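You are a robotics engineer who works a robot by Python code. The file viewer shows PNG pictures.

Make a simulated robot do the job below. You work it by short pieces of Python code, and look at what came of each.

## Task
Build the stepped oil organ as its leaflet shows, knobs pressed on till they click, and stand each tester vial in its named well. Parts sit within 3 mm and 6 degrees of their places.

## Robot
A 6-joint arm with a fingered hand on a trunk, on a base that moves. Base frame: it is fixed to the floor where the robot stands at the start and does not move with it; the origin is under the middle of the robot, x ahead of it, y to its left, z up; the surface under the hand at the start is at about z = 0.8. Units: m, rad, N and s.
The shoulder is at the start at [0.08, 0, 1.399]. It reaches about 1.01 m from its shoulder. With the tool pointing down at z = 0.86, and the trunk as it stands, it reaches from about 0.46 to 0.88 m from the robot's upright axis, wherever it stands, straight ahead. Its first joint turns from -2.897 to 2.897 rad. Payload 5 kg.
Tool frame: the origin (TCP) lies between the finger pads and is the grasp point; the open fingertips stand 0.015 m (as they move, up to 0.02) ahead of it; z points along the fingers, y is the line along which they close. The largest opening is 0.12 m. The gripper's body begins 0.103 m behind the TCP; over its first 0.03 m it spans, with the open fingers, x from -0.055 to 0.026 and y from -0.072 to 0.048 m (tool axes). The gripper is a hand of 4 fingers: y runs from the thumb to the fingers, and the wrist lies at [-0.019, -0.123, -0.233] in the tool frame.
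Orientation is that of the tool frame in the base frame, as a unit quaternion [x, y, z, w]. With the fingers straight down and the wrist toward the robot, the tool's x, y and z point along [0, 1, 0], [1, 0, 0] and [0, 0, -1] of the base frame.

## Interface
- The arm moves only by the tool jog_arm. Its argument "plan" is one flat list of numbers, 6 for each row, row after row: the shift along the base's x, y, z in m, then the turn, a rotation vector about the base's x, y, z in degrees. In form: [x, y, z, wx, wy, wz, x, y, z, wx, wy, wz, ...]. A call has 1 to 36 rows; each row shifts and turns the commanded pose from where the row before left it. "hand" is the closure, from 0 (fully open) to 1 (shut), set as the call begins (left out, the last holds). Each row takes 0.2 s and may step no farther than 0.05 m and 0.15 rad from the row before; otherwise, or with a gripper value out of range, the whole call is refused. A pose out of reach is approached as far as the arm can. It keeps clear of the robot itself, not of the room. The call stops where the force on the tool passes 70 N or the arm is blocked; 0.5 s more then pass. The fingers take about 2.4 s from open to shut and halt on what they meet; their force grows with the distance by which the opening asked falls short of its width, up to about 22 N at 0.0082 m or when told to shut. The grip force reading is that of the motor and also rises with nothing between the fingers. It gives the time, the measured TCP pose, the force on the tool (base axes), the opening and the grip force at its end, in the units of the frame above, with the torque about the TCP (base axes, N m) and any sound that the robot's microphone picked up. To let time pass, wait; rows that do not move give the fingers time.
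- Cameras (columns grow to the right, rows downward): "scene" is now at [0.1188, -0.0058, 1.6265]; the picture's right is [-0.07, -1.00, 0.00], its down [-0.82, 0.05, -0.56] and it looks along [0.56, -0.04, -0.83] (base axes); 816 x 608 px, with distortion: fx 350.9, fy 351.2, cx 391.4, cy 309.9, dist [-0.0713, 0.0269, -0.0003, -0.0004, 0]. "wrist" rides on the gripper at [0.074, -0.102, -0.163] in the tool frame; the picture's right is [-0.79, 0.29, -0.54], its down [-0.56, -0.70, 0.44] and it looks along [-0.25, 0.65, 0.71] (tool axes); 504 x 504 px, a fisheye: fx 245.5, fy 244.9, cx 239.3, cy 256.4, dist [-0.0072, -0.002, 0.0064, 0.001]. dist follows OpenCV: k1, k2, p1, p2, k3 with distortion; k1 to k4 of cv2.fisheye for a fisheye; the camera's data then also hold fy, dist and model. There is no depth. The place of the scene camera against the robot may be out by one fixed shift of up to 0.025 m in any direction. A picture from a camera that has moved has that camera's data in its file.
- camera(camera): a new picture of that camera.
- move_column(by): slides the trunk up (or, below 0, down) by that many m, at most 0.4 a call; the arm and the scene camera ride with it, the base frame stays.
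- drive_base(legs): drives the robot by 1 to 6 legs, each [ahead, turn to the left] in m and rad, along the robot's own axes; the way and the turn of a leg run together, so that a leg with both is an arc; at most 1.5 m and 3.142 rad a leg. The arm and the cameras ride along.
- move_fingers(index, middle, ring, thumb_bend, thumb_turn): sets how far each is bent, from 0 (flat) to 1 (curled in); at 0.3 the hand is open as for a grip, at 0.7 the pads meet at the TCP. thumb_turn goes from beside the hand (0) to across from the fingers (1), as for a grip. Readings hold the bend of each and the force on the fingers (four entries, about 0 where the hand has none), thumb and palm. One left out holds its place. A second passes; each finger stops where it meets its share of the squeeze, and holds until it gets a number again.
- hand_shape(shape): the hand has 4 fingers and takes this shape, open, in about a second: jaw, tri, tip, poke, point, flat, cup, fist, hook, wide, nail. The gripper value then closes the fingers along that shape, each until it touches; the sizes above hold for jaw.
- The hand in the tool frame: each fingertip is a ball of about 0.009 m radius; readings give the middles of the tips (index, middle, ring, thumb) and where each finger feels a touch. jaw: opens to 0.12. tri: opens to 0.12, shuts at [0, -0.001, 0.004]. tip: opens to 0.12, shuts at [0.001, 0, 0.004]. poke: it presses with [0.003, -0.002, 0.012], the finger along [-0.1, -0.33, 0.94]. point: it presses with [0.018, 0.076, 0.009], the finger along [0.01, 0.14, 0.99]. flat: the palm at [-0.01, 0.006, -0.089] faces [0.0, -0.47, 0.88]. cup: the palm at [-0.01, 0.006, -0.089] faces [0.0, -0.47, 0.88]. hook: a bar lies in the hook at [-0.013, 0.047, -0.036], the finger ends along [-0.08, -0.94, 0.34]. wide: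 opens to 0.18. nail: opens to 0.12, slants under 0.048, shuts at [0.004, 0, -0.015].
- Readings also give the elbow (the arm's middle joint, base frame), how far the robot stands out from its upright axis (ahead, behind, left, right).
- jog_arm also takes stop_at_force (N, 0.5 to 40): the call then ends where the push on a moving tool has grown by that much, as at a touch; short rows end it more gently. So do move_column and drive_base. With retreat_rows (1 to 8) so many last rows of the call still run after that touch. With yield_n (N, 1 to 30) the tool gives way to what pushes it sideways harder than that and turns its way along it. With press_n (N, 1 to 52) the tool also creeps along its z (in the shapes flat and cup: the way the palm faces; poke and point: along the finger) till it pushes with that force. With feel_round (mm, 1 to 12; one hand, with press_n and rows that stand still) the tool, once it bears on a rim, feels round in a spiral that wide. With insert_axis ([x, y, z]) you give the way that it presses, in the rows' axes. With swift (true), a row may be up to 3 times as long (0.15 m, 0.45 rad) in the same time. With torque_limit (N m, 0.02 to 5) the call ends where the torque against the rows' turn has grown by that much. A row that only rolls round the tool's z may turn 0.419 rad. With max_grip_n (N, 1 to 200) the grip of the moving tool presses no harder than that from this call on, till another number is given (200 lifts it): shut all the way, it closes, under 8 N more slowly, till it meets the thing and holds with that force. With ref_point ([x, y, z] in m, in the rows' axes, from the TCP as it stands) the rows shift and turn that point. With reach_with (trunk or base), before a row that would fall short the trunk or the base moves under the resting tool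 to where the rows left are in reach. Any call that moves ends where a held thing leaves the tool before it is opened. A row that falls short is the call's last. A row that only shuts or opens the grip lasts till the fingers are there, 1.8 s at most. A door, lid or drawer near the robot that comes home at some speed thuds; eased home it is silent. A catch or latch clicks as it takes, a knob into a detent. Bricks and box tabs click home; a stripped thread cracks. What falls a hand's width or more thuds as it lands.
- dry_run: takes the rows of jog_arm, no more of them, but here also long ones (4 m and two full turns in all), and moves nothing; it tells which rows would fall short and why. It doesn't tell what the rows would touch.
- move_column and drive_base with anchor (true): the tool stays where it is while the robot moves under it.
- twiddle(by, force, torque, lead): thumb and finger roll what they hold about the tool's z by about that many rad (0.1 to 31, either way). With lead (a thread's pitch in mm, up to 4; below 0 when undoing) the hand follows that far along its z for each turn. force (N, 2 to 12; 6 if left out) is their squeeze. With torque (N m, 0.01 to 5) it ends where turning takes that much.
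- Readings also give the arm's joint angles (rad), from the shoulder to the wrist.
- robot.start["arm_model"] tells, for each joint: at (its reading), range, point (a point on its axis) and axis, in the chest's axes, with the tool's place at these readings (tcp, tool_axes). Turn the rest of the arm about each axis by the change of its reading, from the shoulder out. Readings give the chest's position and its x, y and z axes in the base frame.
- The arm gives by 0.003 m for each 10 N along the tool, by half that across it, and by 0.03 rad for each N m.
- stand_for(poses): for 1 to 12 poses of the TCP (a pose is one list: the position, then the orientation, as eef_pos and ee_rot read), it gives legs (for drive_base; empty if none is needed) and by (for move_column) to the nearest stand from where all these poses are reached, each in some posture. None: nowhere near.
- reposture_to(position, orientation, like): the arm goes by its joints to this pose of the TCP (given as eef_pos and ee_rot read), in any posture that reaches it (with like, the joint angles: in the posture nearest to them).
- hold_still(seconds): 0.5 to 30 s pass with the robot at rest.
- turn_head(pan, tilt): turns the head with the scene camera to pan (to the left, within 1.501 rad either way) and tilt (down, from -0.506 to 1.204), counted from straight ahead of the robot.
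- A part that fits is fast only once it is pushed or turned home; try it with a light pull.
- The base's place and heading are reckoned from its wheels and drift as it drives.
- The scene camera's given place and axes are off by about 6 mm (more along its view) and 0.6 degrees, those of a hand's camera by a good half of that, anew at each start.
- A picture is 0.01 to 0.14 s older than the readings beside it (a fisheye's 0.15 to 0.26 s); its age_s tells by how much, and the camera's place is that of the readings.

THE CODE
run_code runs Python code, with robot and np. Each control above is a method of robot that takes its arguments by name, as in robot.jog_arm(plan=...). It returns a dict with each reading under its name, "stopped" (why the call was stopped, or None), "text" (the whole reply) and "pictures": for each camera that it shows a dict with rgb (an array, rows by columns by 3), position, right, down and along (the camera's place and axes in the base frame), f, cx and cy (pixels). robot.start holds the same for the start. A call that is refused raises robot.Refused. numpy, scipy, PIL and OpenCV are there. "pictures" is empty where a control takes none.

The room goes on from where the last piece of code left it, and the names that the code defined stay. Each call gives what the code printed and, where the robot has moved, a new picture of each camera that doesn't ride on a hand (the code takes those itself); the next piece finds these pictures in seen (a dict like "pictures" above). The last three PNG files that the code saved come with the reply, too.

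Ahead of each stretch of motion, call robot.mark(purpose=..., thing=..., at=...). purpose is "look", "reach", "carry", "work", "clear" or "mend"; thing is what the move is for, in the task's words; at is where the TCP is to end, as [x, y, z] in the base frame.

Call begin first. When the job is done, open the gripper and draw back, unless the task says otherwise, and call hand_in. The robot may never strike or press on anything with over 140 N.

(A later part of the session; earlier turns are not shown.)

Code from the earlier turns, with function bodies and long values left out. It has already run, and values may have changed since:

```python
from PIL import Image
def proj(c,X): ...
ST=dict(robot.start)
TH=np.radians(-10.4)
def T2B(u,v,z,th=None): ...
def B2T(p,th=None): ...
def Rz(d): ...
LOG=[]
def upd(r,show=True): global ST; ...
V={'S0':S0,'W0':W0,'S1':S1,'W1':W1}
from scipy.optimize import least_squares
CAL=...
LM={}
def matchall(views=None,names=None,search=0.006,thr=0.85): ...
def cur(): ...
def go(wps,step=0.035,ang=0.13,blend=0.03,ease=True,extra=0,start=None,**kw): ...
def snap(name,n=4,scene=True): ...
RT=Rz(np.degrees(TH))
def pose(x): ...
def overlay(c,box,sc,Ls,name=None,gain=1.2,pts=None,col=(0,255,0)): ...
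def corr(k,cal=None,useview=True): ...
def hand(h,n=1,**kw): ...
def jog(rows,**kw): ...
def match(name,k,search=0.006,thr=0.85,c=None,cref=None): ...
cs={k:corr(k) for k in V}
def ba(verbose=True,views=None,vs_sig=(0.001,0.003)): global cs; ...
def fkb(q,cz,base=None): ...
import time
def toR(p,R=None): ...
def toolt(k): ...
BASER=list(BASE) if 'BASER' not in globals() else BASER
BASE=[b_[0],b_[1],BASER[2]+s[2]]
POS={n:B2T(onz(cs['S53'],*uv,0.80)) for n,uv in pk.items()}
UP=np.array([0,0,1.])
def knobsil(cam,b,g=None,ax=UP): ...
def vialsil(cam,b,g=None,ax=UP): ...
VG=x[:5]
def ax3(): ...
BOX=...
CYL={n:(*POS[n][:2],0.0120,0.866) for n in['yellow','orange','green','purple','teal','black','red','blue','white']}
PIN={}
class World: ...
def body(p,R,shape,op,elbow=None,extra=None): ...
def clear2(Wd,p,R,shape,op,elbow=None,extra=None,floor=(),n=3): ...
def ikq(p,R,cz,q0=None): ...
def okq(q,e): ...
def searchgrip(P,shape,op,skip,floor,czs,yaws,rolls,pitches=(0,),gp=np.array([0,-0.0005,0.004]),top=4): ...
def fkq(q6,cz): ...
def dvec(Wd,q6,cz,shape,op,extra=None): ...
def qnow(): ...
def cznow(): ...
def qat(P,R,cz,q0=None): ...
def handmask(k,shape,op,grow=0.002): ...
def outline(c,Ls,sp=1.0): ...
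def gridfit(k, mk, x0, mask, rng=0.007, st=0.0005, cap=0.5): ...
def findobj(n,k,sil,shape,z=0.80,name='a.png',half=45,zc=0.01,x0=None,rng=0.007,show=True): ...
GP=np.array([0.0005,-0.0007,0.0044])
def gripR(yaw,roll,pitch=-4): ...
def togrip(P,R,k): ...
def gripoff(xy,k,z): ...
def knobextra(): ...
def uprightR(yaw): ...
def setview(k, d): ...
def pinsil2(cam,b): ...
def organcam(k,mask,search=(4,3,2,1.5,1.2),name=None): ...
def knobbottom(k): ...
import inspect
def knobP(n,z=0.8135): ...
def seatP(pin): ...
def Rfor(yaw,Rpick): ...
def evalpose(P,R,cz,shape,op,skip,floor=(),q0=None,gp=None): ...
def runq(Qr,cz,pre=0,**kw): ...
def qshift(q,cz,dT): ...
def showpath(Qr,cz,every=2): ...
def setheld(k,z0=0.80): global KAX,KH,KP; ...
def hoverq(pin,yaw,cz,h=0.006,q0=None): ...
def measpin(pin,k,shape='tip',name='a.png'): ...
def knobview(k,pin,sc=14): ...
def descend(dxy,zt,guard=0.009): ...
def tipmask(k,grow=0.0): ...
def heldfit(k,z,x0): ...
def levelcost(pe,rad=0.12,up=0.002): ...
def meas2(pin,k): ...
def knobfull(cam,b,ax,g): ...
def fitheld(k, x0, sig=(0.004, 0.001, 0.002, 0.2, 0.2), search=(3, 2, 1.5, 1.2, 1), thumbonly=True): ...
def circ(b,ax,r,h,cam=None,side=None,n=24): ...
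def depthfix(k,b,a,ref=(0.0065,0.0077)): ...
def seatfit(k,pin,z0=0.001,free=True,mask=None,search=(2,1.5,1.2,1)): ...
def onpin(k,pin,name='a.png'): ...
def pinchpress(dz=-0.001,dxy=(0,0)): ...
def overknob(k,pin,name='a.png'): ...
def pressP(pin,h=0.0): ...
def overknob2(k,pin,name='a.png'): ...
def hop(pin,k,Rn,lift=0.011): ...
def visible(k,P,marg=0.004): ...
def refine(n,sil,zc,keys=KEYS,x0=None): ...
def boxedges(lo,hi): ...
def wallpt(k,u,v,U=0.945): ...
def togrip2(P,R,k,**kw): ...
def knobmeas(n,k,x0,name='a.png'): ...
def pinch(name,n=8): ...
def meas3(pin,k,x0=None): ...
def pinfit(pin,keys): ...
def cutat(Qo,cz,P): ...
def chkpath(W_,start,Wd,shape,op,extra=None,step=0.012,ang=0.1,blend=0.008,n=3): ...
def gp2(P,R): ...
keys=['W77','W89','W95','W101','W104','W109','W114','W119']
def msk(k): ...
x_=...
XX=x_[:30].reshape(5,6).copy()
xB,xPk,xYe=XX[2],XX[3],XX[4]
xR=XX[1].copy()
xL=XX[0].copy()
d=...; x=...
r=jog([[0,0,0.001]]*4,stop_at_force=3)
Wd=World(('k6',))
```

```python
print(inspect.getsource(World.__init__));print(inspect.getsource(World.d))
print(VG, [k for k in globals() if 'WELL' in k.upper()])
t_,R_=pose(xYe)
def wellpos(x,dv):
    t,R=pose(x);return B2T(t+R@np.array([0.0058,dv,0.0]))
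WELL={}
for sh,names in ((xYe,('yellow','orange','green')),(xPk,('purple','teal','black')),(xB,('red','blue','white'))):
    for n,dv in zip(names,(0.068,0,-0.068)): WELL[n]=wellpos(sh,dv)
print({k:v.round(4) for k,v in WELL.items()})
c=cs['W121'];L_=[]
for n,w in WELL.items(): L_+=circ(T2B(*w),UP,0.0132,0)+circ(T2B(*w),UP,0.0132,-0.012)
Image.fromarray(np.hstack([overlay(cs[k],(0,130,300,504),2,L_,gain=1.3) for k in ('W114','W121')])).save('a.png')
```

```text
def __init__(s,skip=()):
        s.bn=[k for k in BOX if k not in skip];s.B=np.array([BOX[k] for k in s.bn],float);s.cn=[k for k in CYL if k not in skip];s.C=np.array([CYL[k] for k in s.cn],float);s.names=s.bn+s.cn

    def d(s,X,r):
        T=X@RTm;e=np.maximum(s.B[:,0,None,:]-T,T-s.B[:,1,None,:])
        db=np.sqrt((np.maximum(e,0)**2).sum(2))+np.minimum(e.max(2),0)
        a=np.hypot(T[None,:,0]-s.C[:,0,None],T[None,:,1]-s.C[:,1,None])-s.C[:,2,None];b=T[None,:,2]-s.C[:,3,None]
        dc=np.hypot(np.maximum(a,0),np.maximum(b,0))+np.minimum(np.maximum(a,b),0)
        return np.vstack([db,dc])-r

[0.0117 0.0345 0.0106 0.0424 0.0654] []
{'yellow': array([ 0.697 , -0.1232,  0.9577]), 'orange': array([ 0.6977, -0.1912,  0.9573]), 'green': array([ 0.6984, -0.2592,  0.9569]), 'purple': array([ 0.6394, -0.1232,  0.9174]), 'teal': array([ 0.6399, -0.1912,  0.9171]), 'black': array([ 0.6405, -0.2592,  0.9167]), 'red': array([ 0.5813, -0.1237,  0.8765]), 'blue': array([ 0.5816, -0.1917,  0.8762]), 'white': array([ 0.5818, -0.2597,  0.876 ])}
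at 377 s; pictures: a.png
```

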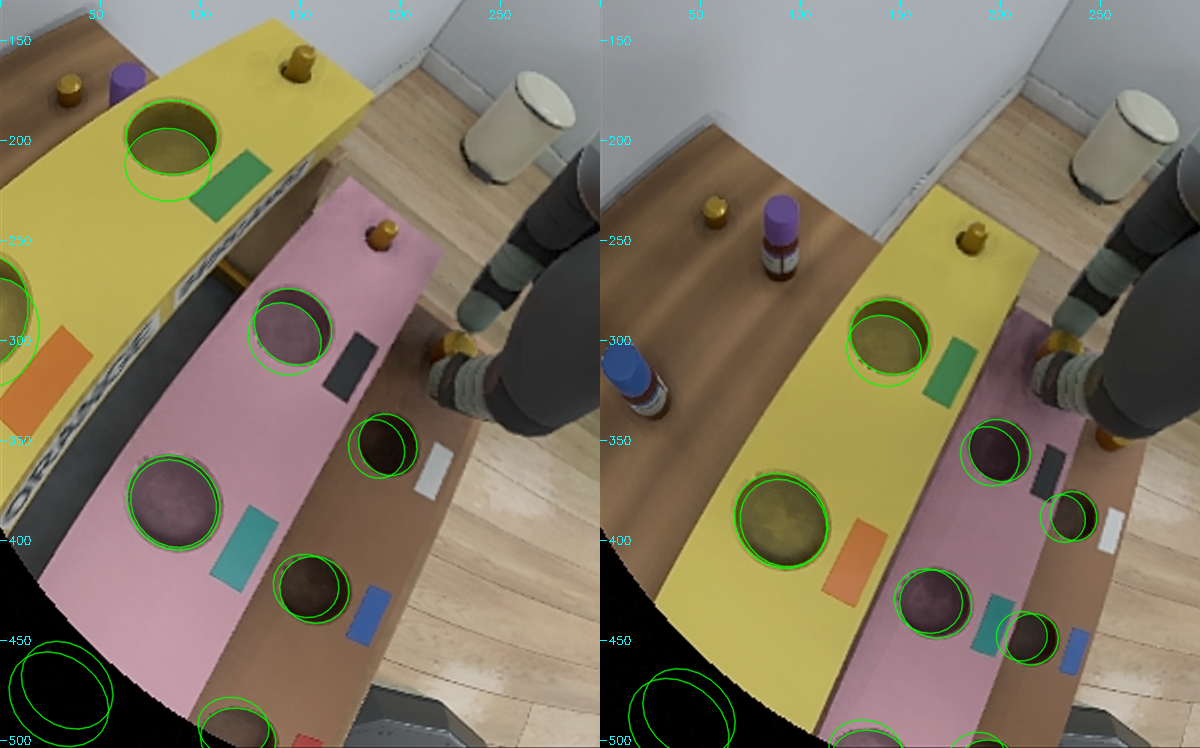

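```python
ORDER=['yellow','orange','green','purple','teal','black','red','blue','white']
GPV=np.array([-0.003,0.0,0.004]);HG=0.054
def worldat(i,skip=()):
    global CYL
    sv=CYL;C=dict(sv);C.pop('k6',None);C['pinR3']=(PIN['R3'][0],PIN['R3'][1],0.009,0.975)
    for n in ORDER[:i]: w=WELL[n];C[n]=(w[0],w[1],0.012,w[2]-0.012+0.066)
    CYL=C
    try: Wd=World(skip)
    finally: CYL=sv
    return Wd
def hc(Wd,P,R,shape,op,gp=GPV):
    X,r=body(P-R@gp,R,shape,op);return Wd.d(X,r).min()
TAB={};t0=time.time()
yaws=np.arange(-150,151,10)
for i,n in enumerate(ORDER):
    Wd=worldat(i,(n,));Pp=T2B(POS[n][0],POS[n][1],0.8+HG);w=WELL[n];Pw=T2B(w[0],w[1],w[2]-0.012+HG)
    for roll in (-20,-10,0,10,20,30):
        for pitch in (0,-10,-20):
            a=[];b=[]
            for y in yaws:
                R=gripR(y,roll,pitch);a.append(min(hc(Wd,Pp,R,'tri',0.036),hc(Wd,Pp+[0,0,0.01],R,'tri',0.016)));b.append(min(hc(Wd,Pw,R,'tri',0.03),hc(Wd,Pw+[0,0,0.018],R,'tri',0.016)))
            TAB[n,roll,pitch]=(np.array(a),np.array(b))
    rk=sorted([(min(v[0].max(),v[1].max()),k) for k,v in TAB.items() if k[0]==n],reverse=True)
    print(n)
    for m,k in rk:
        a,b=TAB[k]
        if m>0.011 and abs(k[1])<=20 and k[2]>=-10:
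            f=lambda a:' '.join('%d:%.0f'%(y,v*1000) for y,v in zip(yaws,a) if v>0.012 and y%20==0 or (v==a.max()))
            print('   r%d p%d'%k[1:],'| pick',f(a)[:100],'| place',f(b)[:80])
print(time.time()-t0)
```

```text
yellow
   r20 p-10 | pick -140:29 -120:28 -100:30 -80:23 -60:21 120:17 140:17 | place -80:19 -60:21 -40:25 -20:20 0:14
   r20 p0 | pick -140:33 -120:30 -100:27 -80:19 -60:17 | place -80:22 -60:24 -40:17
   r-20 p-10 | pick -80:29 -60:35 -50:38 -40:36 -20:35 0:36 20:30 40:29 60:33 80:25 100:13 | place 20:15 40:16 60:18 80:20 100:23
   r-20 p0 | pick -80:22 -60:29 -50:34 -40:31 -20:30 0:33 20:27 40:26 60:30 80:30 100:22 120:18 140:17 | place 80:17 100:20 110:23
   r10 p0 | pick -130:31 -120:30 -100:26 -80:19 -60:19 -40:15 -20:15 0:14 20:18 40:19 60:23 80:17 | place -80:13 -70:21 -60:16
   r10 p-10 | pick -120:27 -100:30 -80:25 -60:24 -40:23 -20:20 0:21 20:20 40:14 | place -80:18 -60:20 -40:18 -20:15
   r0 p-10 | pick -120:16 -100:29 -80:26 -60:28 -40:31 -20:31 0:36 20:32 40:31 60:28 80:18 | place -10:12
   r-10 p-10 | pick -100:28 -80:28 -60:32 -40:37 -20:36 -10:37 0:36 20:31 40:30 60:34 80:21 100:14 | place 10:11
orange
   r20 p-10 | pick -100:42 -80:36 -60:37 -40:29 -20:34 0:34 20:35 40:37 60:25 | place -60:19 -40:27 -20:20 0:14
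   r20 p0 | pick -120:24 -110:39 -100:37 -80:27 -60:30 -40:25 -20:33 0:38 20:39 40:26 60:17 | place -80:12 -60:22 -50:23 -40:17
   r10 p-10 | pick -100:21 -80:38 -60:42 -40:38 -20:36 0:34 20:35 40:39 50:42 60:37 80:33 | place -60:15 -50:19 -40:17 -20:14
   r10 p0 | pick -100:26 -80:30 -60:36 -40:33 -20:40 0:38 20:38 40:35 60:30 80:28 | place -60:15
   r-20 p-10 | pick -60:40 -50:40 -40:40 -20:36 0:32 20:32 40:34 60:40 70:40 80:35 100:27 120:28 | place 20:14 40:15
   r-20 p0 | pick -60:31 -40:40 -30:40 -20:39 0:37 20:37 40:40 50:40 60:40 70:40 80:40 100:37 120:37 | place 120:12
   r0 p-10 | pick -80:38 -70:41 -60:41 -50:41 -40:41 -20:36 0:33 20:34 40:38 50:41 60:41 80:33 100:19 | place -10:11
green
   r20 p-10 | pick 20:18 40:17 60:16 | place -60:19 -40:25 -20:19 0:13
   r10 p0 | pick -40:18 -20:14 20:12 | place -60:15
   r10 p-10 | pick -40:15 | place -60:15 -50:19 -40:17 -20:14
   r-20 p-10 | pick -20:14 -10:20 | place 20:13 40:14
   r20 p0 | pick -50:14 | place -80:12 -60:17 -50:19 -40:17
   r-20 p0 | pick -20:19 -10:24 0:16 | place 120:12
purple
   r-20 p-10 | pick 80:16 100:18 120:22 140:16 | place 100:15
   r-10 p0 | pick 40:26 60:35 80:37 100:29 120:22 140:19 | place 100:13 110:14
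   r-20 p0 | pick 40:14 60:15 80:15 100:12 140:15 150:17 | place 100:14 110:14
   r-10 p-10 | pick 40:19 60:28 80:35 100:33 120:31 | place 100:13 110:14
   r20 p0 | pick -20:19 0:28 20:39 40:40 50:40 60:40 70:40 80:24 | place -100:13
   r10 p0 | pick -20:14 0:15 20:36 40:42 50:42 60:42 70:42 80:42 100:20 | place -100:13
   r20 p-10 | pick 0:22 20:36 40:39 50:42 60:42 70:42 80:30 | place -100:13
   r10 p-10 | pick 0:16 20:31 40:39 50:42 60:42 70:42 80:42 100:13 | place -100:12
teal
   r-20 p-10 | pick -140:15 -130:17 | place 110:13
   r10 p0 | pick -60:21 -40:23 -30:25 -20:22 0:16 | place -100:11
black
   r-20 p-10 | pick -20:25 0:31 20:31 30:34 40:26 | place 110:13
   r10 p0 | pick -60:13 -40:26 -20:19 0:15 | place -100:11
red
   r-20 p-10 | pick -10:19 | place 100:14
   r-10 p-10 | pick -20:12 | place 100:13
   r20 p-10 | pick -70:12 | place -100:12
blue
   r-20 p-10 | pick 100:16 120:31 | place 110:13
   r-10 p-10 | pick 100:23 120:15 | place 110:11
white
   r-20 p-10 | pick -60:35 -40:28 -20:24 0:21 20:22 40:20 120:20 | place 110:13
   r10 p0 | pick -40:17 -20:24 0:25 20:20 40:14 60:17 80:29 | place -100:11
   r-10 p-10 | pick -80:25 -60:30 -50:32 -40:29 -20:24 0:22 20:22 40:14 100:17 120:20 | place 110:11
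   r0 p0 | pick -80:13 -60:20 -40:31 -20:27 0:25 20:26 40:16 60:14 80:21 100:33 | place -100:11
7.906498193740845
at 377 s; pictures: none, as the robot has not moved
```

```python
TAB2={};t0=time.time()
yaws=np.arange(-150,151,10)
def f_(a,th=0.012):
    runs=[];i=0
    while i<len(a):
        if a[i]>th:
            j=i
            while j+1<len(a) and a[j+1]>th: j+=1
            k=i+np.argmax(a[i:j+1]);runs.append('[%d..%d]%d:%.0f'%(yaws[i],yaws[j],yaws[k],a[k]*1000));i=j
        i+=1
    return ' '.join(runs)
for i,n in enumerate(ORDER):
    Wd=worldat(i,(n,));w=WELL[n];print(n)
    for shape,gp in (('tip',GP),('tri',GPV)):
      for hg in (0.054,0.047):
        Pp=T2B(POS[n][0],POS[n][1],0.8+hg);Pw=T2B(w[0],w[1],w[2]-0.012+hg)
        if hg<0.05 and n not in('black','red','blue','purple'): continue
        for roll in (-15,-8,0,8,15):
          for pitch in (-3,-10,-16):
            a=[];b=[]
            for y in yaws:
                R=gripR(y,roll,pitch);o1,o2,o3=(0.034,0.018,0.03) if shape=='tip' else (0.034,0.016,0.028)
                a.append(min(hc(Wd,Pp,R,shape,o1,gp),hc(Wd,Pp+[0,0,0.006],R,shape,o2,gp)));b.append(min(hc(Wd,Pw,R,shape,o3,gp),hc(Wd,Pw+[0,0,0.018],R,shape,o2,gp)))
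            TAB2[n,shape,hg,roll,pitch]=(np.array(a),np.array(b))
    for shape in ('tip','tri'):
        rk=sorted([(min(v[0].max(),v[1].max(),0.02)-0.00015*(abs(k[3])+abs(k[4]+3)*1.5),k) for k,v in TAB2.items() if k[0]==n and k[1]==shape],reverse=True)
        for m,k in rk[:3 if shape=='tip' else 2]:
            a,b=TAB2[k];print('   ',k[1:],'| pick',f_(a,0.01),'| place',f_(b,0.009))
print(time.time()-t0)
```

```text
yellow
    ('tip', 0.054, 8, -3) | pick [-130..90]-110:32 | place [-80..-40]-70:22
    ('tip', 0.054, 15, -3) | pick [-140..-50]-110:32 | place [-90..-20]-60:24
    ('tip', 0.054, 8, -10) | pick [-140..70]-70:37 | place [-80..0]-60:22
    ('tri', 0.054, 8, -3) | pick [-130..90]-120:30 | place [-70..-50]-70:19
    ('tri', 0.054, 15, -3) | pick [-140..-40]-130:31 [-10..-10]-10:12 | place [-90..-30]-60:23
orange
    ('tip', 0.054, 15, -3) | pick [-110..70]-80:44 | place [-90..-30]-60:22
    ('tip', 0.054, 0, -16) | pick [-90..100]-80:39 | place [-60..20]-10:20
    ('tip', 0.054, 8, -10) | pick [-100..90]-80:42 | place [-70..0]-50:19
    ('tri', 0.054, 15, -3) | pick [-110..80]30:40 | place [-80..-30]-60:19
    ('tri', 0.054, 0, -16) | pick [-90..100]-80:39 | place [-60..20]-10:20
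green
    ('tip', 0.054, 0, -16) | pick [-40..-30]-30:16 [40..90]50:20 | place [-60..10]-10:20
    ('tip', 0.054, 8, -16) | pick [-40..-40]-40:13 [30..80]80:24 | place [-70..10]-50:24
    ('tip', 0.054, 8, -3) | pick [-90..-90]-90:11 [-60..-20]-40:20 [10..20]20:17 | place [-80..-40]-60:17
    ('tri', 0.054, 0, -16) | pick [-30..-30]-30:17 [40..90]50:20 | place [-60..20]-10:20
    ('tri', 0.054, 8, -16) | pick [-40..-40]-40:13 [30..80]40:24 | place [-60..10]-40:22
purple
    ('tip', 0.054, 8, -3) | pick [10..100]50:45 | place [-100..-70]-90:19
    ('tip', 0.054, 15, -3) | pick [-10..90]50:45 | place [-110..-70]-90:19
    ('tip', 0.054, 8, -10) | pick [0..100]40:42 | place [-100..-70]-90:19
    ('tri', 0.054, -8, -3) | pick [20..130]80:40 | place [90..120]110:14
    ('tri', 0.047, -8, -3) | pick [20..130]70:37 | place [100..110]110:14
teal
    ('tip', 0.054, -15, -10) | pick [-150..-130]-140:21 [-40..0]-30:22 [80..100]90:17 | place [90..110]100:15
    ('tip', 0.054, -15, -3) | pick [-150..-130]-140:22 [-40..0]-20:21 [90..90]90:12 | place [100..110]100:13
    ('tip', 0.054, 0, -3) | pick [-150..-140]-150:19 [-70..30]-40:32 | place [-80..-70]-70:10
    ('tri', 0.054, -15, -16) | pick [-140..-130]-130:15 [-40..-10]-30:17 [100..150]150:18 | place [90..110]100:14
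    ('tri', 0.054, -15, -10) | pick [-150..-130]-140:20 [-40..-10]-30:19 [110..110]110:12 | place [90..120]110:13
black
    ('tip', 0.054, -15, -10) | pick [-40..50]20:39 | place [90..110]100:14
    ('tip', 0.047, -15, -10) | pick [-90..40]20:35 [120..130]120:11 | place [90..110]100:14
    ('tip', 0.054, -15, -3) | pick [-20..60]30:36 | place [100..110]100:13
    ('tri', 0.054, -15, -10) | pick [-40..50]0:32 | place [90..110]110:13
    ('tri', 0.054, -15, -16) | pick [-80..30]-10:34 [120..130]120:24 | place [90..110]100:14
red
    ('tip', 0.054, 0, -16) | pick [-80..-40]-50:24 [90..90]90:14 | place [-100..-70]-90:17
    ('tip', 0.054, 8, -16) | pick [-90..-60]-70:25 [80..80]80:11 | place [-100..-70]-90:17
    ('tip', 0.047, 0, -10) | pick [-50..-40]-40:16 | place [-100..-80]-90:14
    ('tri', 0.054, -15, -10) | pick [-20..-20]-20:14 | place [90..110]110:14
    ('tri', 0.047, -15, -10) | pick [-70..-20]-20:20 [110..110]110:13 | place [100..110]110:13
blue
    ('tip', 0.054, -15, -10) | pick [100..130]110:28 | place [90..110]100:14
    ('tip', 0.047, -15, -10) | pick [-80..-50]-80:11 [100..130]110:33 | place [90..110]100:14
    ('tip', 0.054, -15, -16) | pick [-80..-50]-80:22 [100..120]110:39 | place [90..110]100:14
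    ('tri', 0.054, -15, -10) | pick [100..130]110:30 | place [90..110]110:13
    ('tri', 0.054, -15, -16) | pick [-80..-50]-70:24 [100..120]110:38 | place [90..110]100:14
white
    ('tip', 0.054, -15, -3) | pick [-80..60]-50:33 [90..130]120:29 | place [-100..-90]-100:12 [100..110]100:13
    ('tip', 0.054, 0, -3) | pick [-100..110]100:36 | place [-110..-80]-110:10
    ('tip', 0.054, -8, -3) | pick [-80..120]110:33 | place [-100..-90]-100:12 [100..110]100:11
    ('tri', 0.054, 0, -3) | pick [-90..110]100:33 | place [-100..-100]-100:11
    ('tri', 0.054, 8, -3) | pick [-100..-90]-100:13 [-50..90]90:30 | place [-100..-100]-100:11
18.033058643341064
at 377 s; pictures: none, as the robot has not moved
```

```python
def worldset(placed,skip=()):
    global CYL
    sv=CYL;C=dict(sv);C.pop('k6',None);C['pinR3']=(PIN['R3'][0],PIN['R3'][1],0.009,0.975)
    for n in placed: w=WELL[n];C[n]=(w[0],w[1],0.011,w[2]-0.012+0.0655)
    CYL=C
    try: Wd=World(skip)
    finally: CYL=sv
    return Wd
top=['yellow','orange','green']
for n,placed in (('teal',top),('teal',top+['purple']),('teal',top+['black']),('purple',top+['teal']),('black',top+['teal']),('orange',['yellow']),('orange',['green']),('yellow',['orange'])):
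    Wd=worldset(placed,(n,));w=WELL[n];print(n,placed[-1])
    for shape,gp in (('tip',GP),('tri',GPV)):
        for hg in (0.058,):
            for roll,pitch in ((0,-3),(8,-3),(0,-14)):
                Pw=T2B(w[0],w[1],w[2]-0.012+hg);b=[]
                for y in yaws:
                    R=gripR(y,roll,pitch);b.append(min(hc(Wd,Pw,R,shape,0.03 if shape=='tip' else 0.027,gp),hc(Wd,Pw+[0,0,0.018],R,shape,0.017,gp)))
                b=np.array(b);y=yaws[b.argmax()];R=gripR(y,roll,pitch)
                print('    ',shape,hg,roll,pitch,f_(b,0.009),'|',clear2(Wd,Pw-R@gp,R,shape,0.03)[1])
```

```text
teal green
     tip 0.058 0 -3 [-80..-70]-80:15 | shY 15(0) wshelf 29(51) green 30(4)
     tip 0.058 8 -3 [-100..-70]-90:19 | shY 19(0) wshelf 33(51) shP 37(27)
     tip 0.058 0 -14 [-80..-60]-80:17 | shY 17(0) orange 32(5) shP 33(27)
     tri 0.058 0 -3  | leaf 8(50) orange 11(19) shY 14(27)
     tri 0.058 8 -3 [-100..-90]-90:10 | shY 10(0) wshelf 30(51) orange 33(0)
     tri 0.058 0 -14  | shY 8(0) orange 27(5) green 31(4)
teal purple
     tip 0.058 0 -3 [-80..-70]-80:13 | purple 13(29) shY 15(0) wshelf 29(51)
     tip 0.058 8 -3 [-100..-70]-80:14 | purple 14(29) shY 15(0) green 34(4)
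     tip 0.058 0 -14 [-70..-60]-70:10 | purple 10(29) shY 13(0) orange 27(5)
     tri 0.058 0 -3  | purple 7(11) leaf 8(50) orange 11(19)
     tri 0.058 8 -3 [-100..-90]-90:10 | shY 10(0) purple 12(29) wshelf 30(51)
     tri 0.058 0 -14  | purple 5(29) shY 8(0) orange 27(5)
teal black
     tip 0.058 0 -3 [-80..-70]-80:14 | black 14(2) shY 15(0) wshelf 29(51)
     tip 0.058 8 -3 [-100..-70]-80:13 | black 13(2) shY 15(0) green 34(4)
     tip 0.058 0 -14 [-80..-60]-80:17 | shY 17(0) black 21(1) orange 32(5)
     tri 0.058 0 -3  | leaf 8(50) orange 11(19) black 14(29)
     tri 0.058 8 -3 [-100..-90]-90:10 | shY 10(0) black 11(11) wshelf 30(51)
     tri 0.058 0 -14  | shY 8(0) black 16(11) orange 27(5)
purple teal
     tip 0.058 0 -3 [-80..-70]-80:14 | teal 14(2) shY 16(0) pinL2 25(27)
     tip 0.058 8 -3 [-100..-70]-80:13 | teal 13(2) shY 16(0) pinL2 25(27)
     tip 0.058 0 -14 [-80..-60]-80:18 | shY 18(0) teal 21(1) pinL2 21(27)
     tri 0.058 0 -3  | yellow 8(20) teal 12(29) shY 14(9)
     tri 0.058 8 -3 [-100..-90]-90:10 | shY 10(0) teal 11(11) pinL2 25(27)
     tri 0.058 0 -14  | shY 9(0) teal 16(11) pinL2 20(27)
black teal
     tip 0.058 0 -3 [-80..-70]-80:13 | teal 13(29) shY 15(0) pinR2 26(0)
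     tip 0.058 8 -3 [-100..-70]-80:14 | teal 14(29) shY 15(0) pinR2 26(0)
     tip 0.058 0 -14 [-70..-60]-70:10 | teal 10(29) shY 13(0) pinR3 27(2)
     tri 0.058 0 -3  | wshelf 9(49) shY 9(27) teal 10(11)
     tri 0.058 8 -3 [-100..-90]-90:9 | shY 9(0) teal 12(29) pinR2 23(9)
     tri 0.058 0 -14  | teal 5(29) shY 7(0) pinR3 24(2)
orange yellow
     tip 0.058 0 -3  | leaf 9(51) wshelf 14(35) yellow 16(29)
     tip 0.058 8 -3 [-80..-50]-70:17 | yellow 17(29) wshelf 25(35) leaf 33(51)
     tip 0.058 0 -14 [-60..10]-10:16 | wshelf 23(8) shY 33(27) leaf 42(35)
     tri 0.058 0 -3  | leaf 6(51) wshelf 12(35) yellow 13(29)
     tri 0.058 8 -3 [-70..-50]-70:16 | yellow 15(29) wshelf 23(35) leaf 30(51)
     tri 0.058 0 -14 [-60..10]-10:16 | wshelf 23(8) shY 32(27) leaf 42(35)
orange green
     tip 0.058 0 -3  | leaf 9(51) wshelf 14(35) green 18(2)
     tip 0.058 8 -3 [-80..-50]-70:17 | green 17(2) wshelf 25(35) leaf 33(51)
     tip 0.058 0 -14 [-60..10]-10:16 | wshelf 23(8) green 33(22) shY 33(27)
     tri 0.058 0 -3  | leaf 6(51) green 8(11) wshelf 12(35)
     tri 0.058 8 -3 [-50..-50]-50:9 | green 12(11) wshelf 16(35) leaf 36(35)
     tri 0.058 0 -14 [-60..10]-10:16 | wshelf 23(8) shY 32(27) green 33(22)
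yellow orange
     tip 0.058 0 -3 [-70..-70]-70:10 | leaf 10(51) wshelf 14(35) orange 18(2)
     tip 0.058 8 -3 [-80..-50]-70:17 | orange 17(2) pinL3 26(27) wshelf 26(35)
     tip 0.058 0 -14 [-60..10]-10:17 | wshelf 23(8) orange 33(22) shY 33(27)
     tri 0.058 0 -3  | leaf 7(51) orange 8(11) wshelf 12(35)
     tri 0.058 8 -3 [-50..-50]-50:10 | orange 12(11) wshelf 17(35) pinL3 27(27)
     tri 0.058 0 -14 [-60..10]-10:17 | wshelf 24(8) shY 33(27) orange 33(22)
at 377 s; pictures: none, as the robot has not moved
```

```python
print([ (k,robot.start[k]) for k in ('stands out','chest position','robot x, y, heading')])
print([l['stands out'] for l in LOG if l['stands out'][0]<0.45][:8])
b0=np.r_[BASE[:2],0];L_=[]
for r_,z_ in ((0.296,0.05),(0.296,0.25)): L_+=circ(b0,UP,r_,z_,n=48)
L_+=[(T2B(0.503,-0.39,0.8),T2B(0.503,0.82,0.8)),(T2B(0.503,-0.39,0.0),T2B(0.503,0.82,0.0))]
for k in ('W72','W104','W71'): 
    if k not in cs: cs[k]=corr(k)
Image.fromarray(np.hstack([overlay(cs['W72'],(130,330,400,504),3,L_,gain=1.4),overlay(cs['W104'],(0,200,270,374),3,L_,gain=1.4)])).save('a.png')
ks=[k for k in V if k[0]=='W' and V[k]['stand']==2];print(ks[:12])
ims=[]
for k in ks:
    c=cs[k] if k in cs else corr(k);u=proj(c,b0+np.array([0.2,0,0.25]))
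    if 40<u[0]<460 and 40<u[1]<470: print(k,u.round(),end='; ')
```

```text
[('stands out', [0.637, 0.296, 0.338, 0.338]), ('chest position', [-0.0001, 0.0001, 1.3989]), ('robot x, y, heading', [0.0032, 0.0001, -0.003])]
[[0.33, 0.296, 0.338, 0.338], [0.33, 0.296, 0.338, 0.338], [0.33, 0.296, 0.338, 0.338], [0.331, 0.296, 0.338, 0.338], [0.331, 0.296, 0.338, 0.338], [0.332, 0.296, 0.338, 0.338], [0.332, 0.296, 0.338, 0.338], [0.399, 0.296, 0.338, 0.338]]
['W51', 'W52', 'W53', 'W54', 'W55', 'W56', 'W57', 'W58', 'W59', 'W60', 'W61', 'W62']
W51 [ 64. 409.]; W59 [213. 334.]; W60 [217. 336.]; W61 [ 67. 401.]; W62 [ 65. 402.]; W67 [ 56. 447.]; W68 [259. 383.]; W69 [263. 390.]; W70 [262. 391.]; W116 [299. 457.]; W117 [300. 458.]; W118 [300. 458.];
at 377 s; pictures: a.png
```

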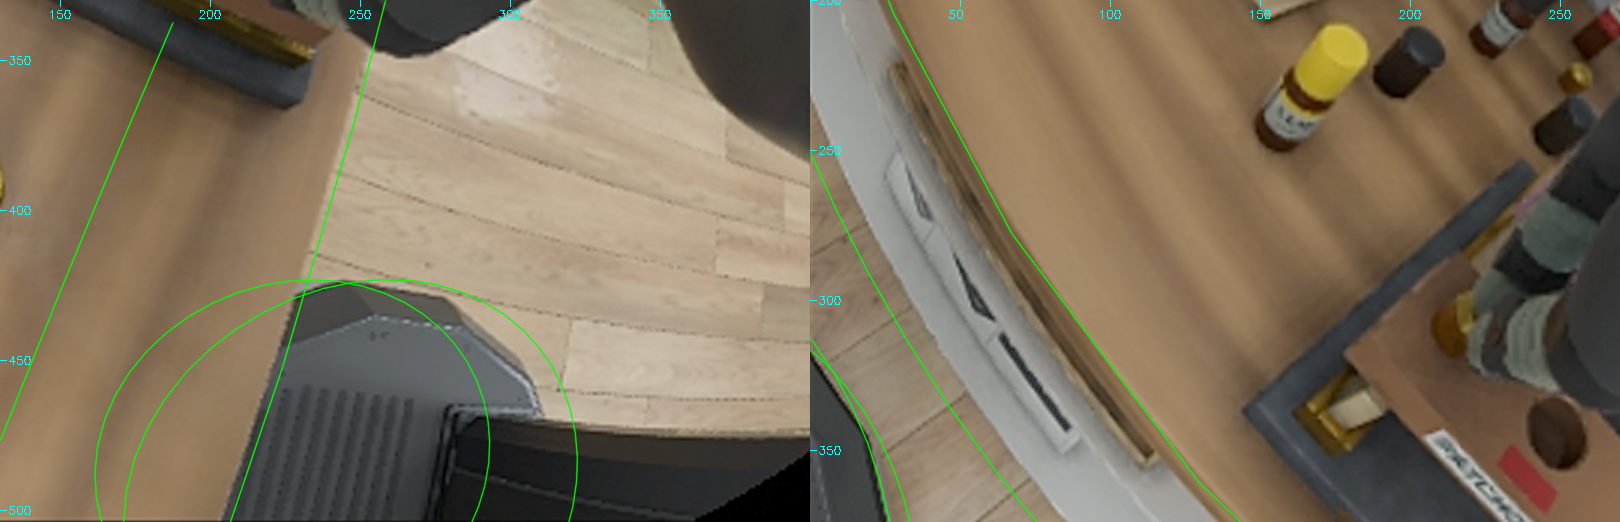

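```python
HG=0.057
SEQ=['yellow','orange','green','black','teal','purple','red','white','blue']
TASK={}
def addtask(name,P,Wd,rps,op,lift=0.0,floor=()):
    c=[]
    for roll,pitch in rps:
        for y in range(-150,151,10):
            R=gripR(y,roll,pitch);m=clear2(Wd,P-R@GP,R,'tip',op,floor=floor)[0]
            if lift: m=min(m,clear2(Wd,P+[0,0,lift]-R@GP,R,'tip',0.018)[0])
            if m>0.009: c.append((m,y,roll,pitch))
    c.sort(reverse=True);TASK[name]=(P,Wd,op,c,floor,lift)
addtask('k6',knobP('k6'),World(('k6',)),[(-5,-3),(0,-3)],0.029,floor=('table',))
addtask('R3',seatP('R3'),World(('k6','pinR3')),[(-5,-3),(0,-3)],0.029,0.015,floor=('shY',))
RP={'yellow':[(8,-3)],'orange':[(8,-3)],'green':[(8,-3)],'black':[(0,-14),(0,-10),(5,-8)],'teal':[(0,-3),(5,-3)],'purple':[(8,-3),(4,-3)],'red':[(0,-14),(5,-14)],'white':[(0,-3),(5,-3)],'blue':[(0,-14),(-8,-14),(0,-18)]}
for i,n in enumerate(SEQ):
    Wd=worldset(SEQ[:i],(n,));w=WELL[n]
    addtask(n+'_pick',T2B(POS[n][0],POS[n][1],0.8+HG),Wd,RP[n],0.034,0.005)
    addtask(n+'_put',T2B(w[0],w[1],w[2]-0.012+HG),Wd,RP[n],0.03,0.018)
BASE0=list(BASE)
def rate(name,czs,nmax=14):
    P,Wd,op,c,floor,lift=TASK[name];res={}
    for cz_ in czs:
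        best=(-1,)
        for m,y,roll,pitch in c[:60:max(1,min(len(c),60)//nmax)]:
            if m<=best[0]: break
            R=gripR(y,roll,pitch);p=P-R@GP;q,e=ikq(p,R,cz_)
            if okq(q,e) and q[3]>0.5 and abs(q[5])<1.88:
                mm=min(m,clear2(Wd,p,R,'tip',op,fkb(q,cz_)[2][3],floor=floor)[0])
                if mm>best[0]: best=(mm,y,roll,pitch)
        res[cz_]=best
    return res
t0=time.time()
for bv in (0.206,0.08,0.0):
    b=T2B(0.105,bv,0);BASE=[b[0],b[1],TH+(0.075 if bv>0.2 else 0.0)];print('base v',bv)
    for name in TASK:
        r=rate(name,(1.3,1.38,1.46,1.54));print('   %-12s'%name,'  '.join('%.2f:%s'%(k,'%2.0f(%d,%d,%d)'%((v[0]*1000,)+v[1:]) if v[0]>0 else '--') for k,v in r.items()))
BASE=BASE0;print(time.time()-t0)
```

```text
base v 0.206
   k6           1.30:--  1.38:--  1.46:--  1.54:--
   R3           1.30:20(30,0,-3)  1.38:20(20,0,-3)  1.46:20(10,0,-3)  1.54:20(0,0,-3)
   yellow_pick  1.30:32(-70,8,-3)  1.38:32(-70,8,-3)  1.46:33(-120,8,-3)  1.54:33(-120,8,-3)
   yellow_put   1.30:21(-70,8,-3)  1.38:21(-70,8,-3)  1.46:21(-70,8,-3)  1.54:21(-70,8,-3)
   orange_pick  1.30:46(-80,8,-3)  1.38:45(-70,8,-3)  1.46:43(30,8,-3)  1.54:43(30,8,-3)
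   orange_put   1.30:17(-70,8,-3)  1.38:17(-70,8,-3)  1.46:17(-70,8,-3)  1.54:17(-70,8,-3)
   green_pick   1.30:21(-40,8,-3)  1.38:21(-40,8,-3)  1.46:21(-40,8,-3)  1.54:21(-40,8,-3)
   green_put    1.30:17(-70,8,-3)  1.38:17(-70,8,-3)  1.46:17(-70,8,-3)  1.54:17(-70,8,-3)
   black_pick   1.30:38(-40,0,-14)  1.38:38(-40,0,-14)  1.46:38(-40,0,-14)  1.54:38(-40,0,-14)
   black_put    1.30:19(-90,5,-8)  1.38:19(-90,5,-8)  1.46:19(-90,5,-8)  1.54:19(-90,5,-8)
   teal_pick    1.30:34(-40,5,-3)  1.38:34(-40,5,-3)  1.46:34(-40,5,-3)  1.54:34(-40,5,-3)
   teal_put     1.30:14(-80,0,-3)  1.38:14(-80,0,-3)  1.46:14(-80,0,-3)  1.54:14(-80,0,-3)
   purple_pick  1.30:13(-30,4,-3)  1.38:--  1.46:--  1.54:--
   purple_put   1.30:13(-80,8,-3)  1.38:13(-80,4,-3)  1.46:13(-80,4,-3)  1.54:13(-80,4,-3)
   red_pick     1.30:20(-50,5,-14)  1.38:20(-50,5,-14)  1.46:20(-50,5,-14)  1.54:--
   red_put      1.30:19(-90,5,-14)  1.38:19(-90,5,-14)  1.46:19(-90,5,-14)  1.54:19(-90,5,-14)
   white_pick   1.30:36(100,0,-3)  1.38:33(100,0,-3)  1.46:30(-30,0,-3)  1.54:30(-30,0,-3)
   white_put    1.30:18(-90,0,-3)  1.38:18(-90,0,-3)  1.46:18(-90,0,-3)  1.54:18(-90,0,-3)
   blue_pick    1.30:24(-80,0,-18)  1.38:24(-80,0,-18)  1.46:19(-70,0,-18)  1.54:--
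   blue_put     1.30:10(-70,0,-14)  1.38:10(-70,0,-14)  1.46:10(-70,0,-14)  1.54:10(-70,0,-14)
base v 0.08
   k6           1.30:22(-40,-5,-3)  1.38:22(-40,-5,-3)  1.46:--  1.54:--
   R3           1.30:20(20,0,-3)  1.38:20(30,0,-3)  1.46:20(30,0,-3)  1.54:20(30,0,-3)
   yellow_pick  1.30:24(-60,8,-3)  1.38:32(-70,8,-3)  1.46:32(-70,8,-3)  1.54:33(-120,8,-3)
   yellow_put   1.30:--  1.38:21(-70,8,-3)  1.46:21(-70,8,-3)  1.54:21(-70,8,-3)
   orange_pick  1.30:43(30,8,-3)  1.38:43(30,8,-3)  1.46:43(30,8,-3)  1.54:--
   orange_put   1.30:--  1.38:17(-70,8,-3)  1.46:17(-70,8,-3)  1.54:17(-70,8,-3)
   green_pick   1.30:21(-40,8,-3)  1.38:21(-40,8,-3)  1.46:21(-40,8,-3)  1.54:16(20,8,-3)
   green_put    1.30:17(-70,8,-3)  1.38:17(-70,8,-3)  1.46:17(-70,8,-3)  1.54:17(-70,8,-3)
   black_pick   1.30:38(-40,0,-14)  1.38:38(-40,0,-14)  1.46:38(-40,0,-14)  1.54:38(-40,0,-14)
   black_put    1.30:19(-90,5,-8)  1.38:19(-90,5,-8)  1.46:19(-90,5,-8)  1.54:19(-90,5,-8)
   teal_pick    1.30:34(-40,5,-3)  1.38:34(-40,5,-3)  1.46:34(-40,5,-3)  1.54:34(-40,5,-3)
   teal_put     1.30:--  1.38:14(-80,0,-3)  1.46:14(-80,0,-3)  1.54:14(-80,0,-3)
   purple_pick  1.30:32(20,4,-3)  1.38:17(10,4,-3)  1.46:13(-30,4,-3)  1.54:--
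   purple_put   1.30:--  1.38:13(-80,8,-3)  1.46:13(-80,4,-3)  1.54:13(-80,4,-3)
   red_pick     1.30:20(-50,5,-14)  1.38:20(-50,5,-14)  1.46:20(-50,5,-14)  1.54:20(-50,5,-14)
   red_put      1.30:16(-80,5,-14)  1.38:19(-90,5,-14)  1.46:19(-90,5,-14)  1.54:19(-90,5,-14)
   white_pick   1.30:30(-30,0,-3)  1.38:30(-30,0,-3)  1.46:30(-30,0,-3)  1.54:28(10,0,-3)
   white_put    1.30:14(-80,0,-3)  1.38:18(-90,0,-3)  1.46:18(-90,0,-3)  1.54:18(-90,0,-3)
   blue_pick    1.30:24(-80,0,-18)  1.38:24(-80,0,-18)  1.46:24(-80,0,-18)  1.54:12(-70,0,-14)
   blue_put     1.30:10(-70,0,-14)  1.38:10(-70,0,-14)  1.46:10(-70,0,-14)  1.54:10(-70,0,-14)
base v 0.0
   k6           1.30:22(-40,-5,-3)  1.38:22(-40,-5,-3)  1.46:--  1.54:--
   R3           1.30:20(10,0,-3)  1.38:20(30,0,-3)  1.46:20(30,0,-3)  1.54:20(30,0,-3)
   yellow_pick  1.30:21(30,8,-3)  1.38:32(-70,8,-3)  1.46:32(-70,8,-3)  1.54:32(-110,8,-3)
   yellow_put   1.30:--  1.38:17(-60,8,-3)  1.46:21(-70,8,-3)  1.54:21(-70,8,-3)
   orange_pick  1.30:43(30,8,-3)  1.38:43(30,8,-3)  1.46:--  1.54:--
   orange_put   1.30:--  1.38:17(-70,8,-3)  1.46:17(-70,8,-3)  1.54:17(-70,8,-3)
   green_pick   1.30:21(-40,8,-3)  1.38:21(-40,8,-3)  1.46:21(-40,8,-3)  1.54:--
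   green_put    1.30:--  1.38:17(-70,8,-3)  1.46:17(-70,8,-3)  1.54:17(-70,8,-3)
   black_pick   1.30:38(-40,0,-14)  1.38:38(-40,0,-14)  1.46:38(-40,0,-14)  1.54:38(-40,0,-14)
   black_put    1.30:16(-80,0,-14)  1.38:19(-90,5,-8)  1.46:19(-90,5,-8)  1.54:19(-90,5,-8)
   teal_pick    1.30:34(-40,5,-3)  1.38:34(-40,5,-3)  1.46:34(-40,5,-3)  1.54:34(-40,5,-3)
   teal_put     1.30:--  1.38:11(-70,0,-3)  1.46:14(-80,0,-3)  1.54:14(-80,0,-3)
   purple_pick  1.30:45(40,4,-3)  1.38:38(30,4,-3)  1.46:27(10,8,-3)  1.54:13(-30,4,-3)
   purple_put   1.30:--  1.38:11(-70,8,-3)  1.46:13(-80,4,-3)  1.54:13(-80,4,-3)
   red_pick     1.30:20(-50,5,-14)  1.38:20(-50,5,-14)  1.46:20(-50,5,-14)  1.54:20(-50,5,-14)
   red_put      1.30:12(-70,5,-14)  1.38:16(-80,5,-14)  1.46:19(-90,5,-14)  1.54:19(-90,5,-14)
   white_pick   1.30:30(-30,0,-3)  1.38:30(-30,0,-3)  1.46:28(10,0,-3)  1.54:--
   white_put    1.30:10(-70,5,-3)  1.38:18(-90,0,-3)  1.46:18(-90,0,-3)  1.54:18(-90,0,-3)
   blue_pick    1.30:24(-80,0,-18)  1.38:24(-80,0,-18)  1.46:24(-80,0,-18)  1.54:19(-70,0,-18)
   blue_put     1.30:10(-70,0,-14)  1.38:10(-70,0,-14)  1.46:10(-70,0,-14)  1.54:10(-70,0,-14)
25.860189199447632
at 377 s; pictures: none, as the robot has not moved
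```

```python
Wd=World(());p,R=toolt('W121')
for h in (0.02,0.05,0.08): print(clear2(Wd,p+[0,0,h],R,'tip',0.031))
print(clear2(Wd,p+RT@[-0.035,-0.075,0.08],gripR(-70,0,-4),'tip',0.031))
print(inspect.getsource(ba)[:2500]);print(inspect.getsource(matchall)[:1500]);print(CAL['stand'])
print([ (l['time_s'],l['robot x, y, heading'],l['chest position'],l['chest axes'][0]) for l in (LOG[0],LOG[62],LOG[63],LOG[-1])])
```

```text
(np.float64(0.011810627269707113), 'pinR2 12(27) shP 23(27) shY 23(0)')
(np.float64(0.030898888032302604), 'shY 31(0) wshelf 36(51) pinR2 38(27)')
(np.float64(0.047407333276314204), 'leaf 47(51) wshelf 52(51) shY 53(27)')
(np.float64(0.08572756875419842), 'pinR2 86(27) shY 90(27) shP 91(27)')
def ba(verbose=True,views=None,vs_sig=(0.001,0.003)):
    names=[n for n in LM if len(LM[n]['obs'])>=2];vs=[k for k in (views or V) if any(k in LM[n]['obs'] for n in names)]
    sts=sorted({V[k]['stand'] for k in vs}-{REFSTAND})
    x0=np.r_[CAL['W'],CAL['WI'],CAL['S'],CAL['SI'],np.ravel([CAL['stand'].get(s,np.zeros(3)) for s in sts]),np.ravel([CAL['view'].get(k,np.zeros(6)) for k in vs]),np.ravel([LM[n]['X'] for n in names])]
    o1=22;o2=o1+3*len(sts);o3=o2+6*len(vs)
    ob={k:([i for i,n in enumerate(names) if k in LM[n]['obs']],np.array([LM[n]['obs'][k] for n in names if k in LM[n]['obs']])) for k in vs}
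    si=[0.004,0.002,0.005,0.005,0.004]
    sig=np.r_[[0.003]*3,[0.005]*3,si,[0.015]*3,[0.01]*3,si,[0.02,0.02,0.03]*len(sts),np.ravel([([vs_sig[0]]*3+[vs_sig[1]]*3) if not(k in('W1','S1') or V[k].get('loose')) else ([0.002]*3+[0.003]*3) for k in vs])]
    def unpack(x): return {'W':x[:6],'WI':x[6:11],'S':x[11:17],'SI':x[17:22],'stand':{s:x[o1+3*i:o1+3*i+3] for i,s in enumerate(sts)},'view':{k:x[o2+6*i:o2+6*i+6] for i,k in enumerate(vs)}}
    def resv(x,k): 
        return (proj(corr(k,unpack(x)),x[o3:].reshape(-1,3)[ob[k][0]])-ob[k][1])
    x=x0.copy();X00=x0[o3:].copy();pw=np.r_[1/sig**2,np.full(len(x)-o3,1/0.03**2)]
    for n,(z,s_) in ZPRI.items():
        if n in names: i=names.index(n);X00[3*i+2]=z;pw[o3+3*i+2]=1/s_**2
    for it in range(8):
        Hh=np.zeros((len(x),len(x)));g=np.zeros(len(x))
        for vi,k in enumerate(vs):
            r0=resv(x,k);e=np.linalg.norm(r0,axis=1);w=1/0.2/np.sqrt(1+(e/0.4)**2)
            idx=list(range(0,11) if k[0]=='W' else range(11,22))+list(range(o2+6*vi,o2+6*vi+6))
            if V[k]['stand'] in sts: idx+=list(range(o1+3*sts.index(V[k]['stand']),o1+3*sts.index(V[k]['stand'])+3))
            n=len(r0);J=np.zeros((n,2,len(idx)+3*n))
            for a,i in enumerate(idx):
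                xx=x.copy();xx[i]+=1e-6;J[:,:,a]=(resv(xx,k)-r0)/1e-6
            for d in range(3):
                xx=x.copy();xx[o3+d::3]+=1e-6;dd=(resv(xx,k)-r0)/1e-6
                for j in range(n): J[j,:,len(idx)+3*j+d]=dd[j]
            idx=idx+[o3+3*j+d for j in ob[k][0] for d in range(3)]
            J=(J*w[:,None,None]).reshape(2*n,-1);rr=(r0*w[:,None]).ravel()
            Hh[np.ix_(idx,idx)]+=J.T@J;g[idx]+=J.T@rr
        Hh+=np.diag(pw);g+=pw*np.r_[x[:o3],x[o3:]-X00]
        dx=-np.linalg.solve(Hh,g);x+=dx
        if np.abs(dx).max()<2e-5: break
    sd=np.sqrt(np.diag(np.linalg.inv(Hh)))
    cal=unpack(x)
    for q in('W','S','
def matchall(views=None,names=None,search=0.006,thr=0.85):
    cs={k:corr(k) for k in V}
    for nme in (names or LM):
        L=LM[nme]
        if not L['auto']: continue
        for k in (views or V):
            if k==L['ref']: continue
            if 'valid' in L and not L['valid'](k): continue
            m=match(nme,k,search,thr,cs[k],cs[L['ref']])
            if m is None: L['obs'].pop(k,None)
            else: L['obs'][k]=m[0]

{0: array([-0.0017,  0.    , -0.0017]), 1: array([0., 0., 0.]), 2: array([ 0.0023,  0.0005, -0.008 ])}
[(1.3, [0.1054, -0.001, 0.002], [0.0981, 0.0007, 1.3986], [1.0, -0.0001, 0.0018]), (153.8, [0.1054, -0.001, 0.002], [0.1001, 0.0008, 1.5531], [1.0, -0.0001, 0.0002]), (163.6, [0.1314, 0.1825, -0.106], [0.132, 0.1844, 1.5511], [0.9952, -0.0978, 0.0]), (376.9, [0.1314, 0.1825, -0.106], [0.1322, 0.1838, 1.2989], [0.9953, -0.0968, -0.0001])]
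at 377 s; pictures: none, as the robot has not moved
```

```python
robot.mark(purpose='clear',thing='brass knob',at=[round(float(t),3) for t in np.array(ST['eef_pos'])+[0,0,0.08]])
upd(robot.move_column(by=0.08))
robot.mark(purpose='reach',thing='brass knob',at=list(toR(knobP('k6')).round(3)))
p,R=cur();go([(p+RT@[-0.03,-0.075,0.0],toR(np.zeros(3),gripR(-72,0,-4))[1])],step=0.035)
if not ST['stopped']:
    upd(robot.drive_base(legs=[[0,-1.63],[0.14,0],[0,1.50]],anchor=True))
    print(ST['robot x, y, heading'],ST['chest position'],ST['chest axes'][0])
```

```text
t 378.5 stop None | T [ 0.6362 -0.3045  1.0158] ypr [-87.3  -4.4   5.4] F [0.2, 0.0, 0.1] Tq [-0.03, 0.02, -0.04] w 0.0318 g 0.1 cz 1.3792 q [0.827, 0.602, 0.0, 1.604, -0.428, -1.597, 0.67]
t 379.7 stop None | T [ 0.6057 -0.3796  1.0168] ypr [-71.6  -3.8  -0.2] F [-1.1, -0.3, -0.4] Tq [-0.01, -0.01, 0.0] w 0.0318 g 0.0 cz 1.3792 q [0.99, 0.682, 0.0, 1.466, -0.225, -1.47, 0.286]
    {"joints allow a turn about the tool's z of": [1.396, -1.745]}
   now [ 0.6057 -0.3775  1.0167] [-71.52  -3.82  -0.29] err mm [1.5 2.6 0.9] rows 4
t 408.4 stop None | T [ 0.5975 -0.3855  1.0181] ypr [-72.5  -3.9  -0.1] F [-0.4, 0.9, -0.1] Tq [-0.03, -0.01, 0.0] w 0.0318 g 0.1 cz 1.3784 q [0.691, 0.449, 0.0, 1.902, -0.339, -1.7, 0.367]
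[0.1166, 0.0465, -0.223] [0.1128, 0.0481, 1.3784] [0.9743, -0.2253, -0.0001]
at 408 s; pictures: scene
```

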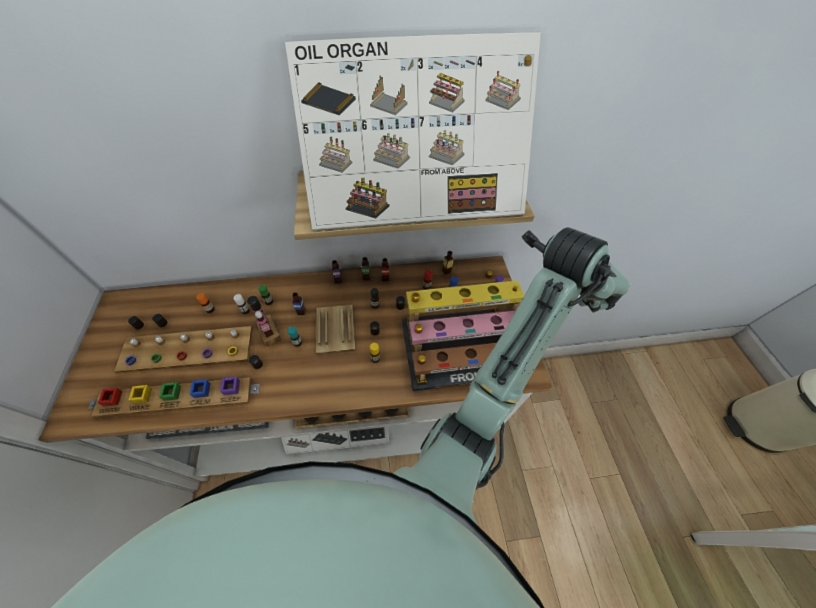

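```python
STAND=3;CAL['stand'][3]=CAL['stand'][2].copy()
p,R=cur();LOG[-1]['camtool']=(p,R);snap('122')
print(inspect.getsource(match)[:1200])
def standfit(keys,search=0.015,thr=0.85):
    obs={}
    for k in keys:
        c=corr(k)
        for nme,L in LM.items():
            if not L['auto']: continue
            if 'valid' in L:
                try:
                    if not L['valid'](k): continue
                except Exception: continue
            try: m=match(nme,k,search,thr,c,corr(L['ref']))
            except Exception: m=None
            if m is not None: obs[k,nme]=m[0]
    s=V[keys[0]]['stand']
    def rr(x):
        CAL['stand'][s]=x;C={k:corr(k) for k in keys}
        return np.ravel([proj(C[k],LM[n]['X'])-u for (k,n),u in obs.items()])
    f=least_squares(rr,CAL['stand'][s].copy(),loss='cauchy',f_scale=0.5,x_scale=0.001);r=rr(f.x).reshape(-1,2);e=np.linalg.norm(r,axis=1)
    print(keys,'stand',f.x.round(4),'n',len(e),'inliers',(e<1).sum(),'med',np.median(e).round(2));return f.x.copy()
s2=CAL['stand'][2].copy()
snapS=standfit(['S122']);standfit(['S122'],0.005)
sv2=CAL['stand'][2].copy();standfit(['S116']);standfit(['S114']);CAL['stand'][2]=sv2;print(sv2)
```

```text
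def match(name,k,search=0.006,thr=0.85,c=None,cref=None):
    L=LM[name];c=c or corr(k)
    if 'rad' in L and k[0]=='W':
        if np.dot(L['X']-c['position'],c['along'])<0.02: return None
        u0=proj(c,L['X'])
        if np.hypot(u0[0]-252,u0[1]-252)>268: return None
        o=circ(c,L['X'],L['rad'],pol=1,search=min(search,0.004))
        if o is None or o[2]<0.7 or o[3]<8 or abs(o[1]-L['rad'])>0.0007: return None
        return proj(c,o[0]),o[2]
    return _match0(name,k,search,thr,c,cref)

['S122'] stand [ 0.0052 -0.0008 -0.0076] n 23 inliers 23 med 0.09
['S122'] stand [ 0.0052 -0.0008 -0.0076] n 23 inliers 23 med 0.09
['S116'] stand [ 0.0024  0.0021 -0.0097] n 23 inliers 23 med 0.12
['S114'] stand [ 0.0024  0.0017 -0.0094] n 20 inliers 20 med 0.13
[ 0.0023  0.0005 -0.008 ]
at 408 s; pictures: none, as the robot has not moved
```

```python
s=CAL['stand'][3];ca=ST['chest axes'][0];BASER=[ST['chest position'][0],ST['chest position'][1],float(np.arctan2(ca[1],ca[0]))]
b=Rz(np.degrees(s[2]))@np.r_[BASER[:2],0];BASE=[b[0]+s[0],b[1]+s[1],BASER[2]+s[2]];print(B2T(np.r_[BASE[:2],0]),BASE[2]-TH)
cs['W122']=corr('W122');m=handmask('W122','tip',0.032);A=organcam('W122',m,search=(6,4,3,2,1.5,1.2))
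cz=cznow();print('fk',B2T(fkq(qnow(),cz)[0]),'true',B2T(toolt('W122')[0]))
for n,sil,zc in (('purple',vialsil,0.03),('k6',knobsil,0.01)): findobj(n,'W122',sil,'tip',zc=zc,rng=0.007,show=False)
Image.fromarray(overlay(cs['W122'],(0,0,504,504),2,list(A)+boxedges(*BOX['wshelf']),gain=1.3)).save('a.png')
out=searchgrip(knobP('k6'),'tip',0.029,('k6',),('table',),(cz,),range(-65,-25,5),(-8,-5,-2),(-2,-4),top=6)
for h,pitch in ((0.02,-6),(0.035,-10),(0.05,-14),(0.06,-18)):
    for yaw in (-45,-35):
        a=evalpose(knobP('k6')+[0,0,h],gripR(yaw,-5,pitch),cz,'tip',0.029,());print(h,pitch,yaw,a and (a[1],a[2].round(2)))
```

```text
[0.108  0.0671 0.    ] -0.05328786884895653
edgefit n 742 med 0.21 inl 0.84
W122 cam shift [3.3 1.2 2.1] [0.18 0.14 0.28]
fk [ 0.6006 -0.3894  1.0161] true [ 0.5956 -0.3922  1.0158]
purple [ 0.8006 -0.332 ] grid [ 0.8003 -0.3318] score 0.37 vis 1.00 was [ 0.8028 -0.3303] tool [ 0.5956 -0.3922  1.0158]
k6 [ 0.8642 -0.3312] grid [ 0.8636 -0.3321] score 0.37 vis 1.00 was [ 0.8661 -0.3286] tool [ 0.5956 -0.3922  1.0158]
   yaw -40 roll -8 pitch -4 [(1.3784, 24)] purple 24(29) wshelf 28(56) wall 29(8)
   yaw -45 roll -8 pitch -4 [(1.3784, 23)] purple 23(19) wshelf 25(56) wall 29(8)
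   yaw -40 roll -5 pitch -2 [(1.3784, 23)] purple 23(29) wshelf 23(56) wall 30(4)
   yaw -40 roll -5 pitch -4 [(1.3784, 22)] purple 22(29) wshelf 30(56) wall 31(4)
   yaw -50 roll -8 pitch -4 [(1.3784, 21)] wshelf 21(57) purple 22(19) wall 30(8)
   yaw -45 roll -5 pitch -4 [(1.3784, 21)] purple 21(18) wshelf 27(56) wall 33(4)
0.02 -6 -45 ('k6 12(27) wshelf 16(50) table 23(27)', array([ 0.41,  0.74,  0.  ,  0.8 , -0.38, -0.87,  0.44]))
0.02 -6 -35 ('k6 12(27) wshelf 16(50) purple 19(29)', array([ 0.45,  0.72,  0.  ,  0.85, -0.2 , -0.83,  0.16]))
0.035 -10 -45 ('wshelf 12(50) k6 23(27) purple 25(29)', array([ 0.4 ,  0.68,  0.  ,  0.92, -0.41, -0.87,  0.45]))
0.035 -10 -35 ('wshelf 13(50) purple 18(29) k6 23(27)', array([ 0.45,  0.66,  0.  ,  0.97, -0.21, -0.83,  0.17]))
0.05 -14 -45 ('wshelf 9(50) leaf 24(50) purple 26(28)', array([ 0.39,  0.64,  0.  ,  1.02, -0.44, -0.86,  0.47]))
0.05 -14 -35 ('wshelf 12(50) purple 20(29) leaf 30(50)', array([ 0.44,  0.61,  0.  ,  1.06, -0.22, -0.81,  0.17]))
0.06 -18 -45 ('wshelf 12(50) purple 28(28) leaf 29(50)', array([ 0.39,  0.59,  0.  ,  1.09, -0.48, -0.83,  0.5 ]))
0.06 -18 -35 ('wshelf 19(50) purple 23(28) leaf 38(50)', array([ 0.44,  0.57,  0.  ,  1.13, -0.24, -0.76,  0.19]))
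at 408 s; pictures: a.png
```

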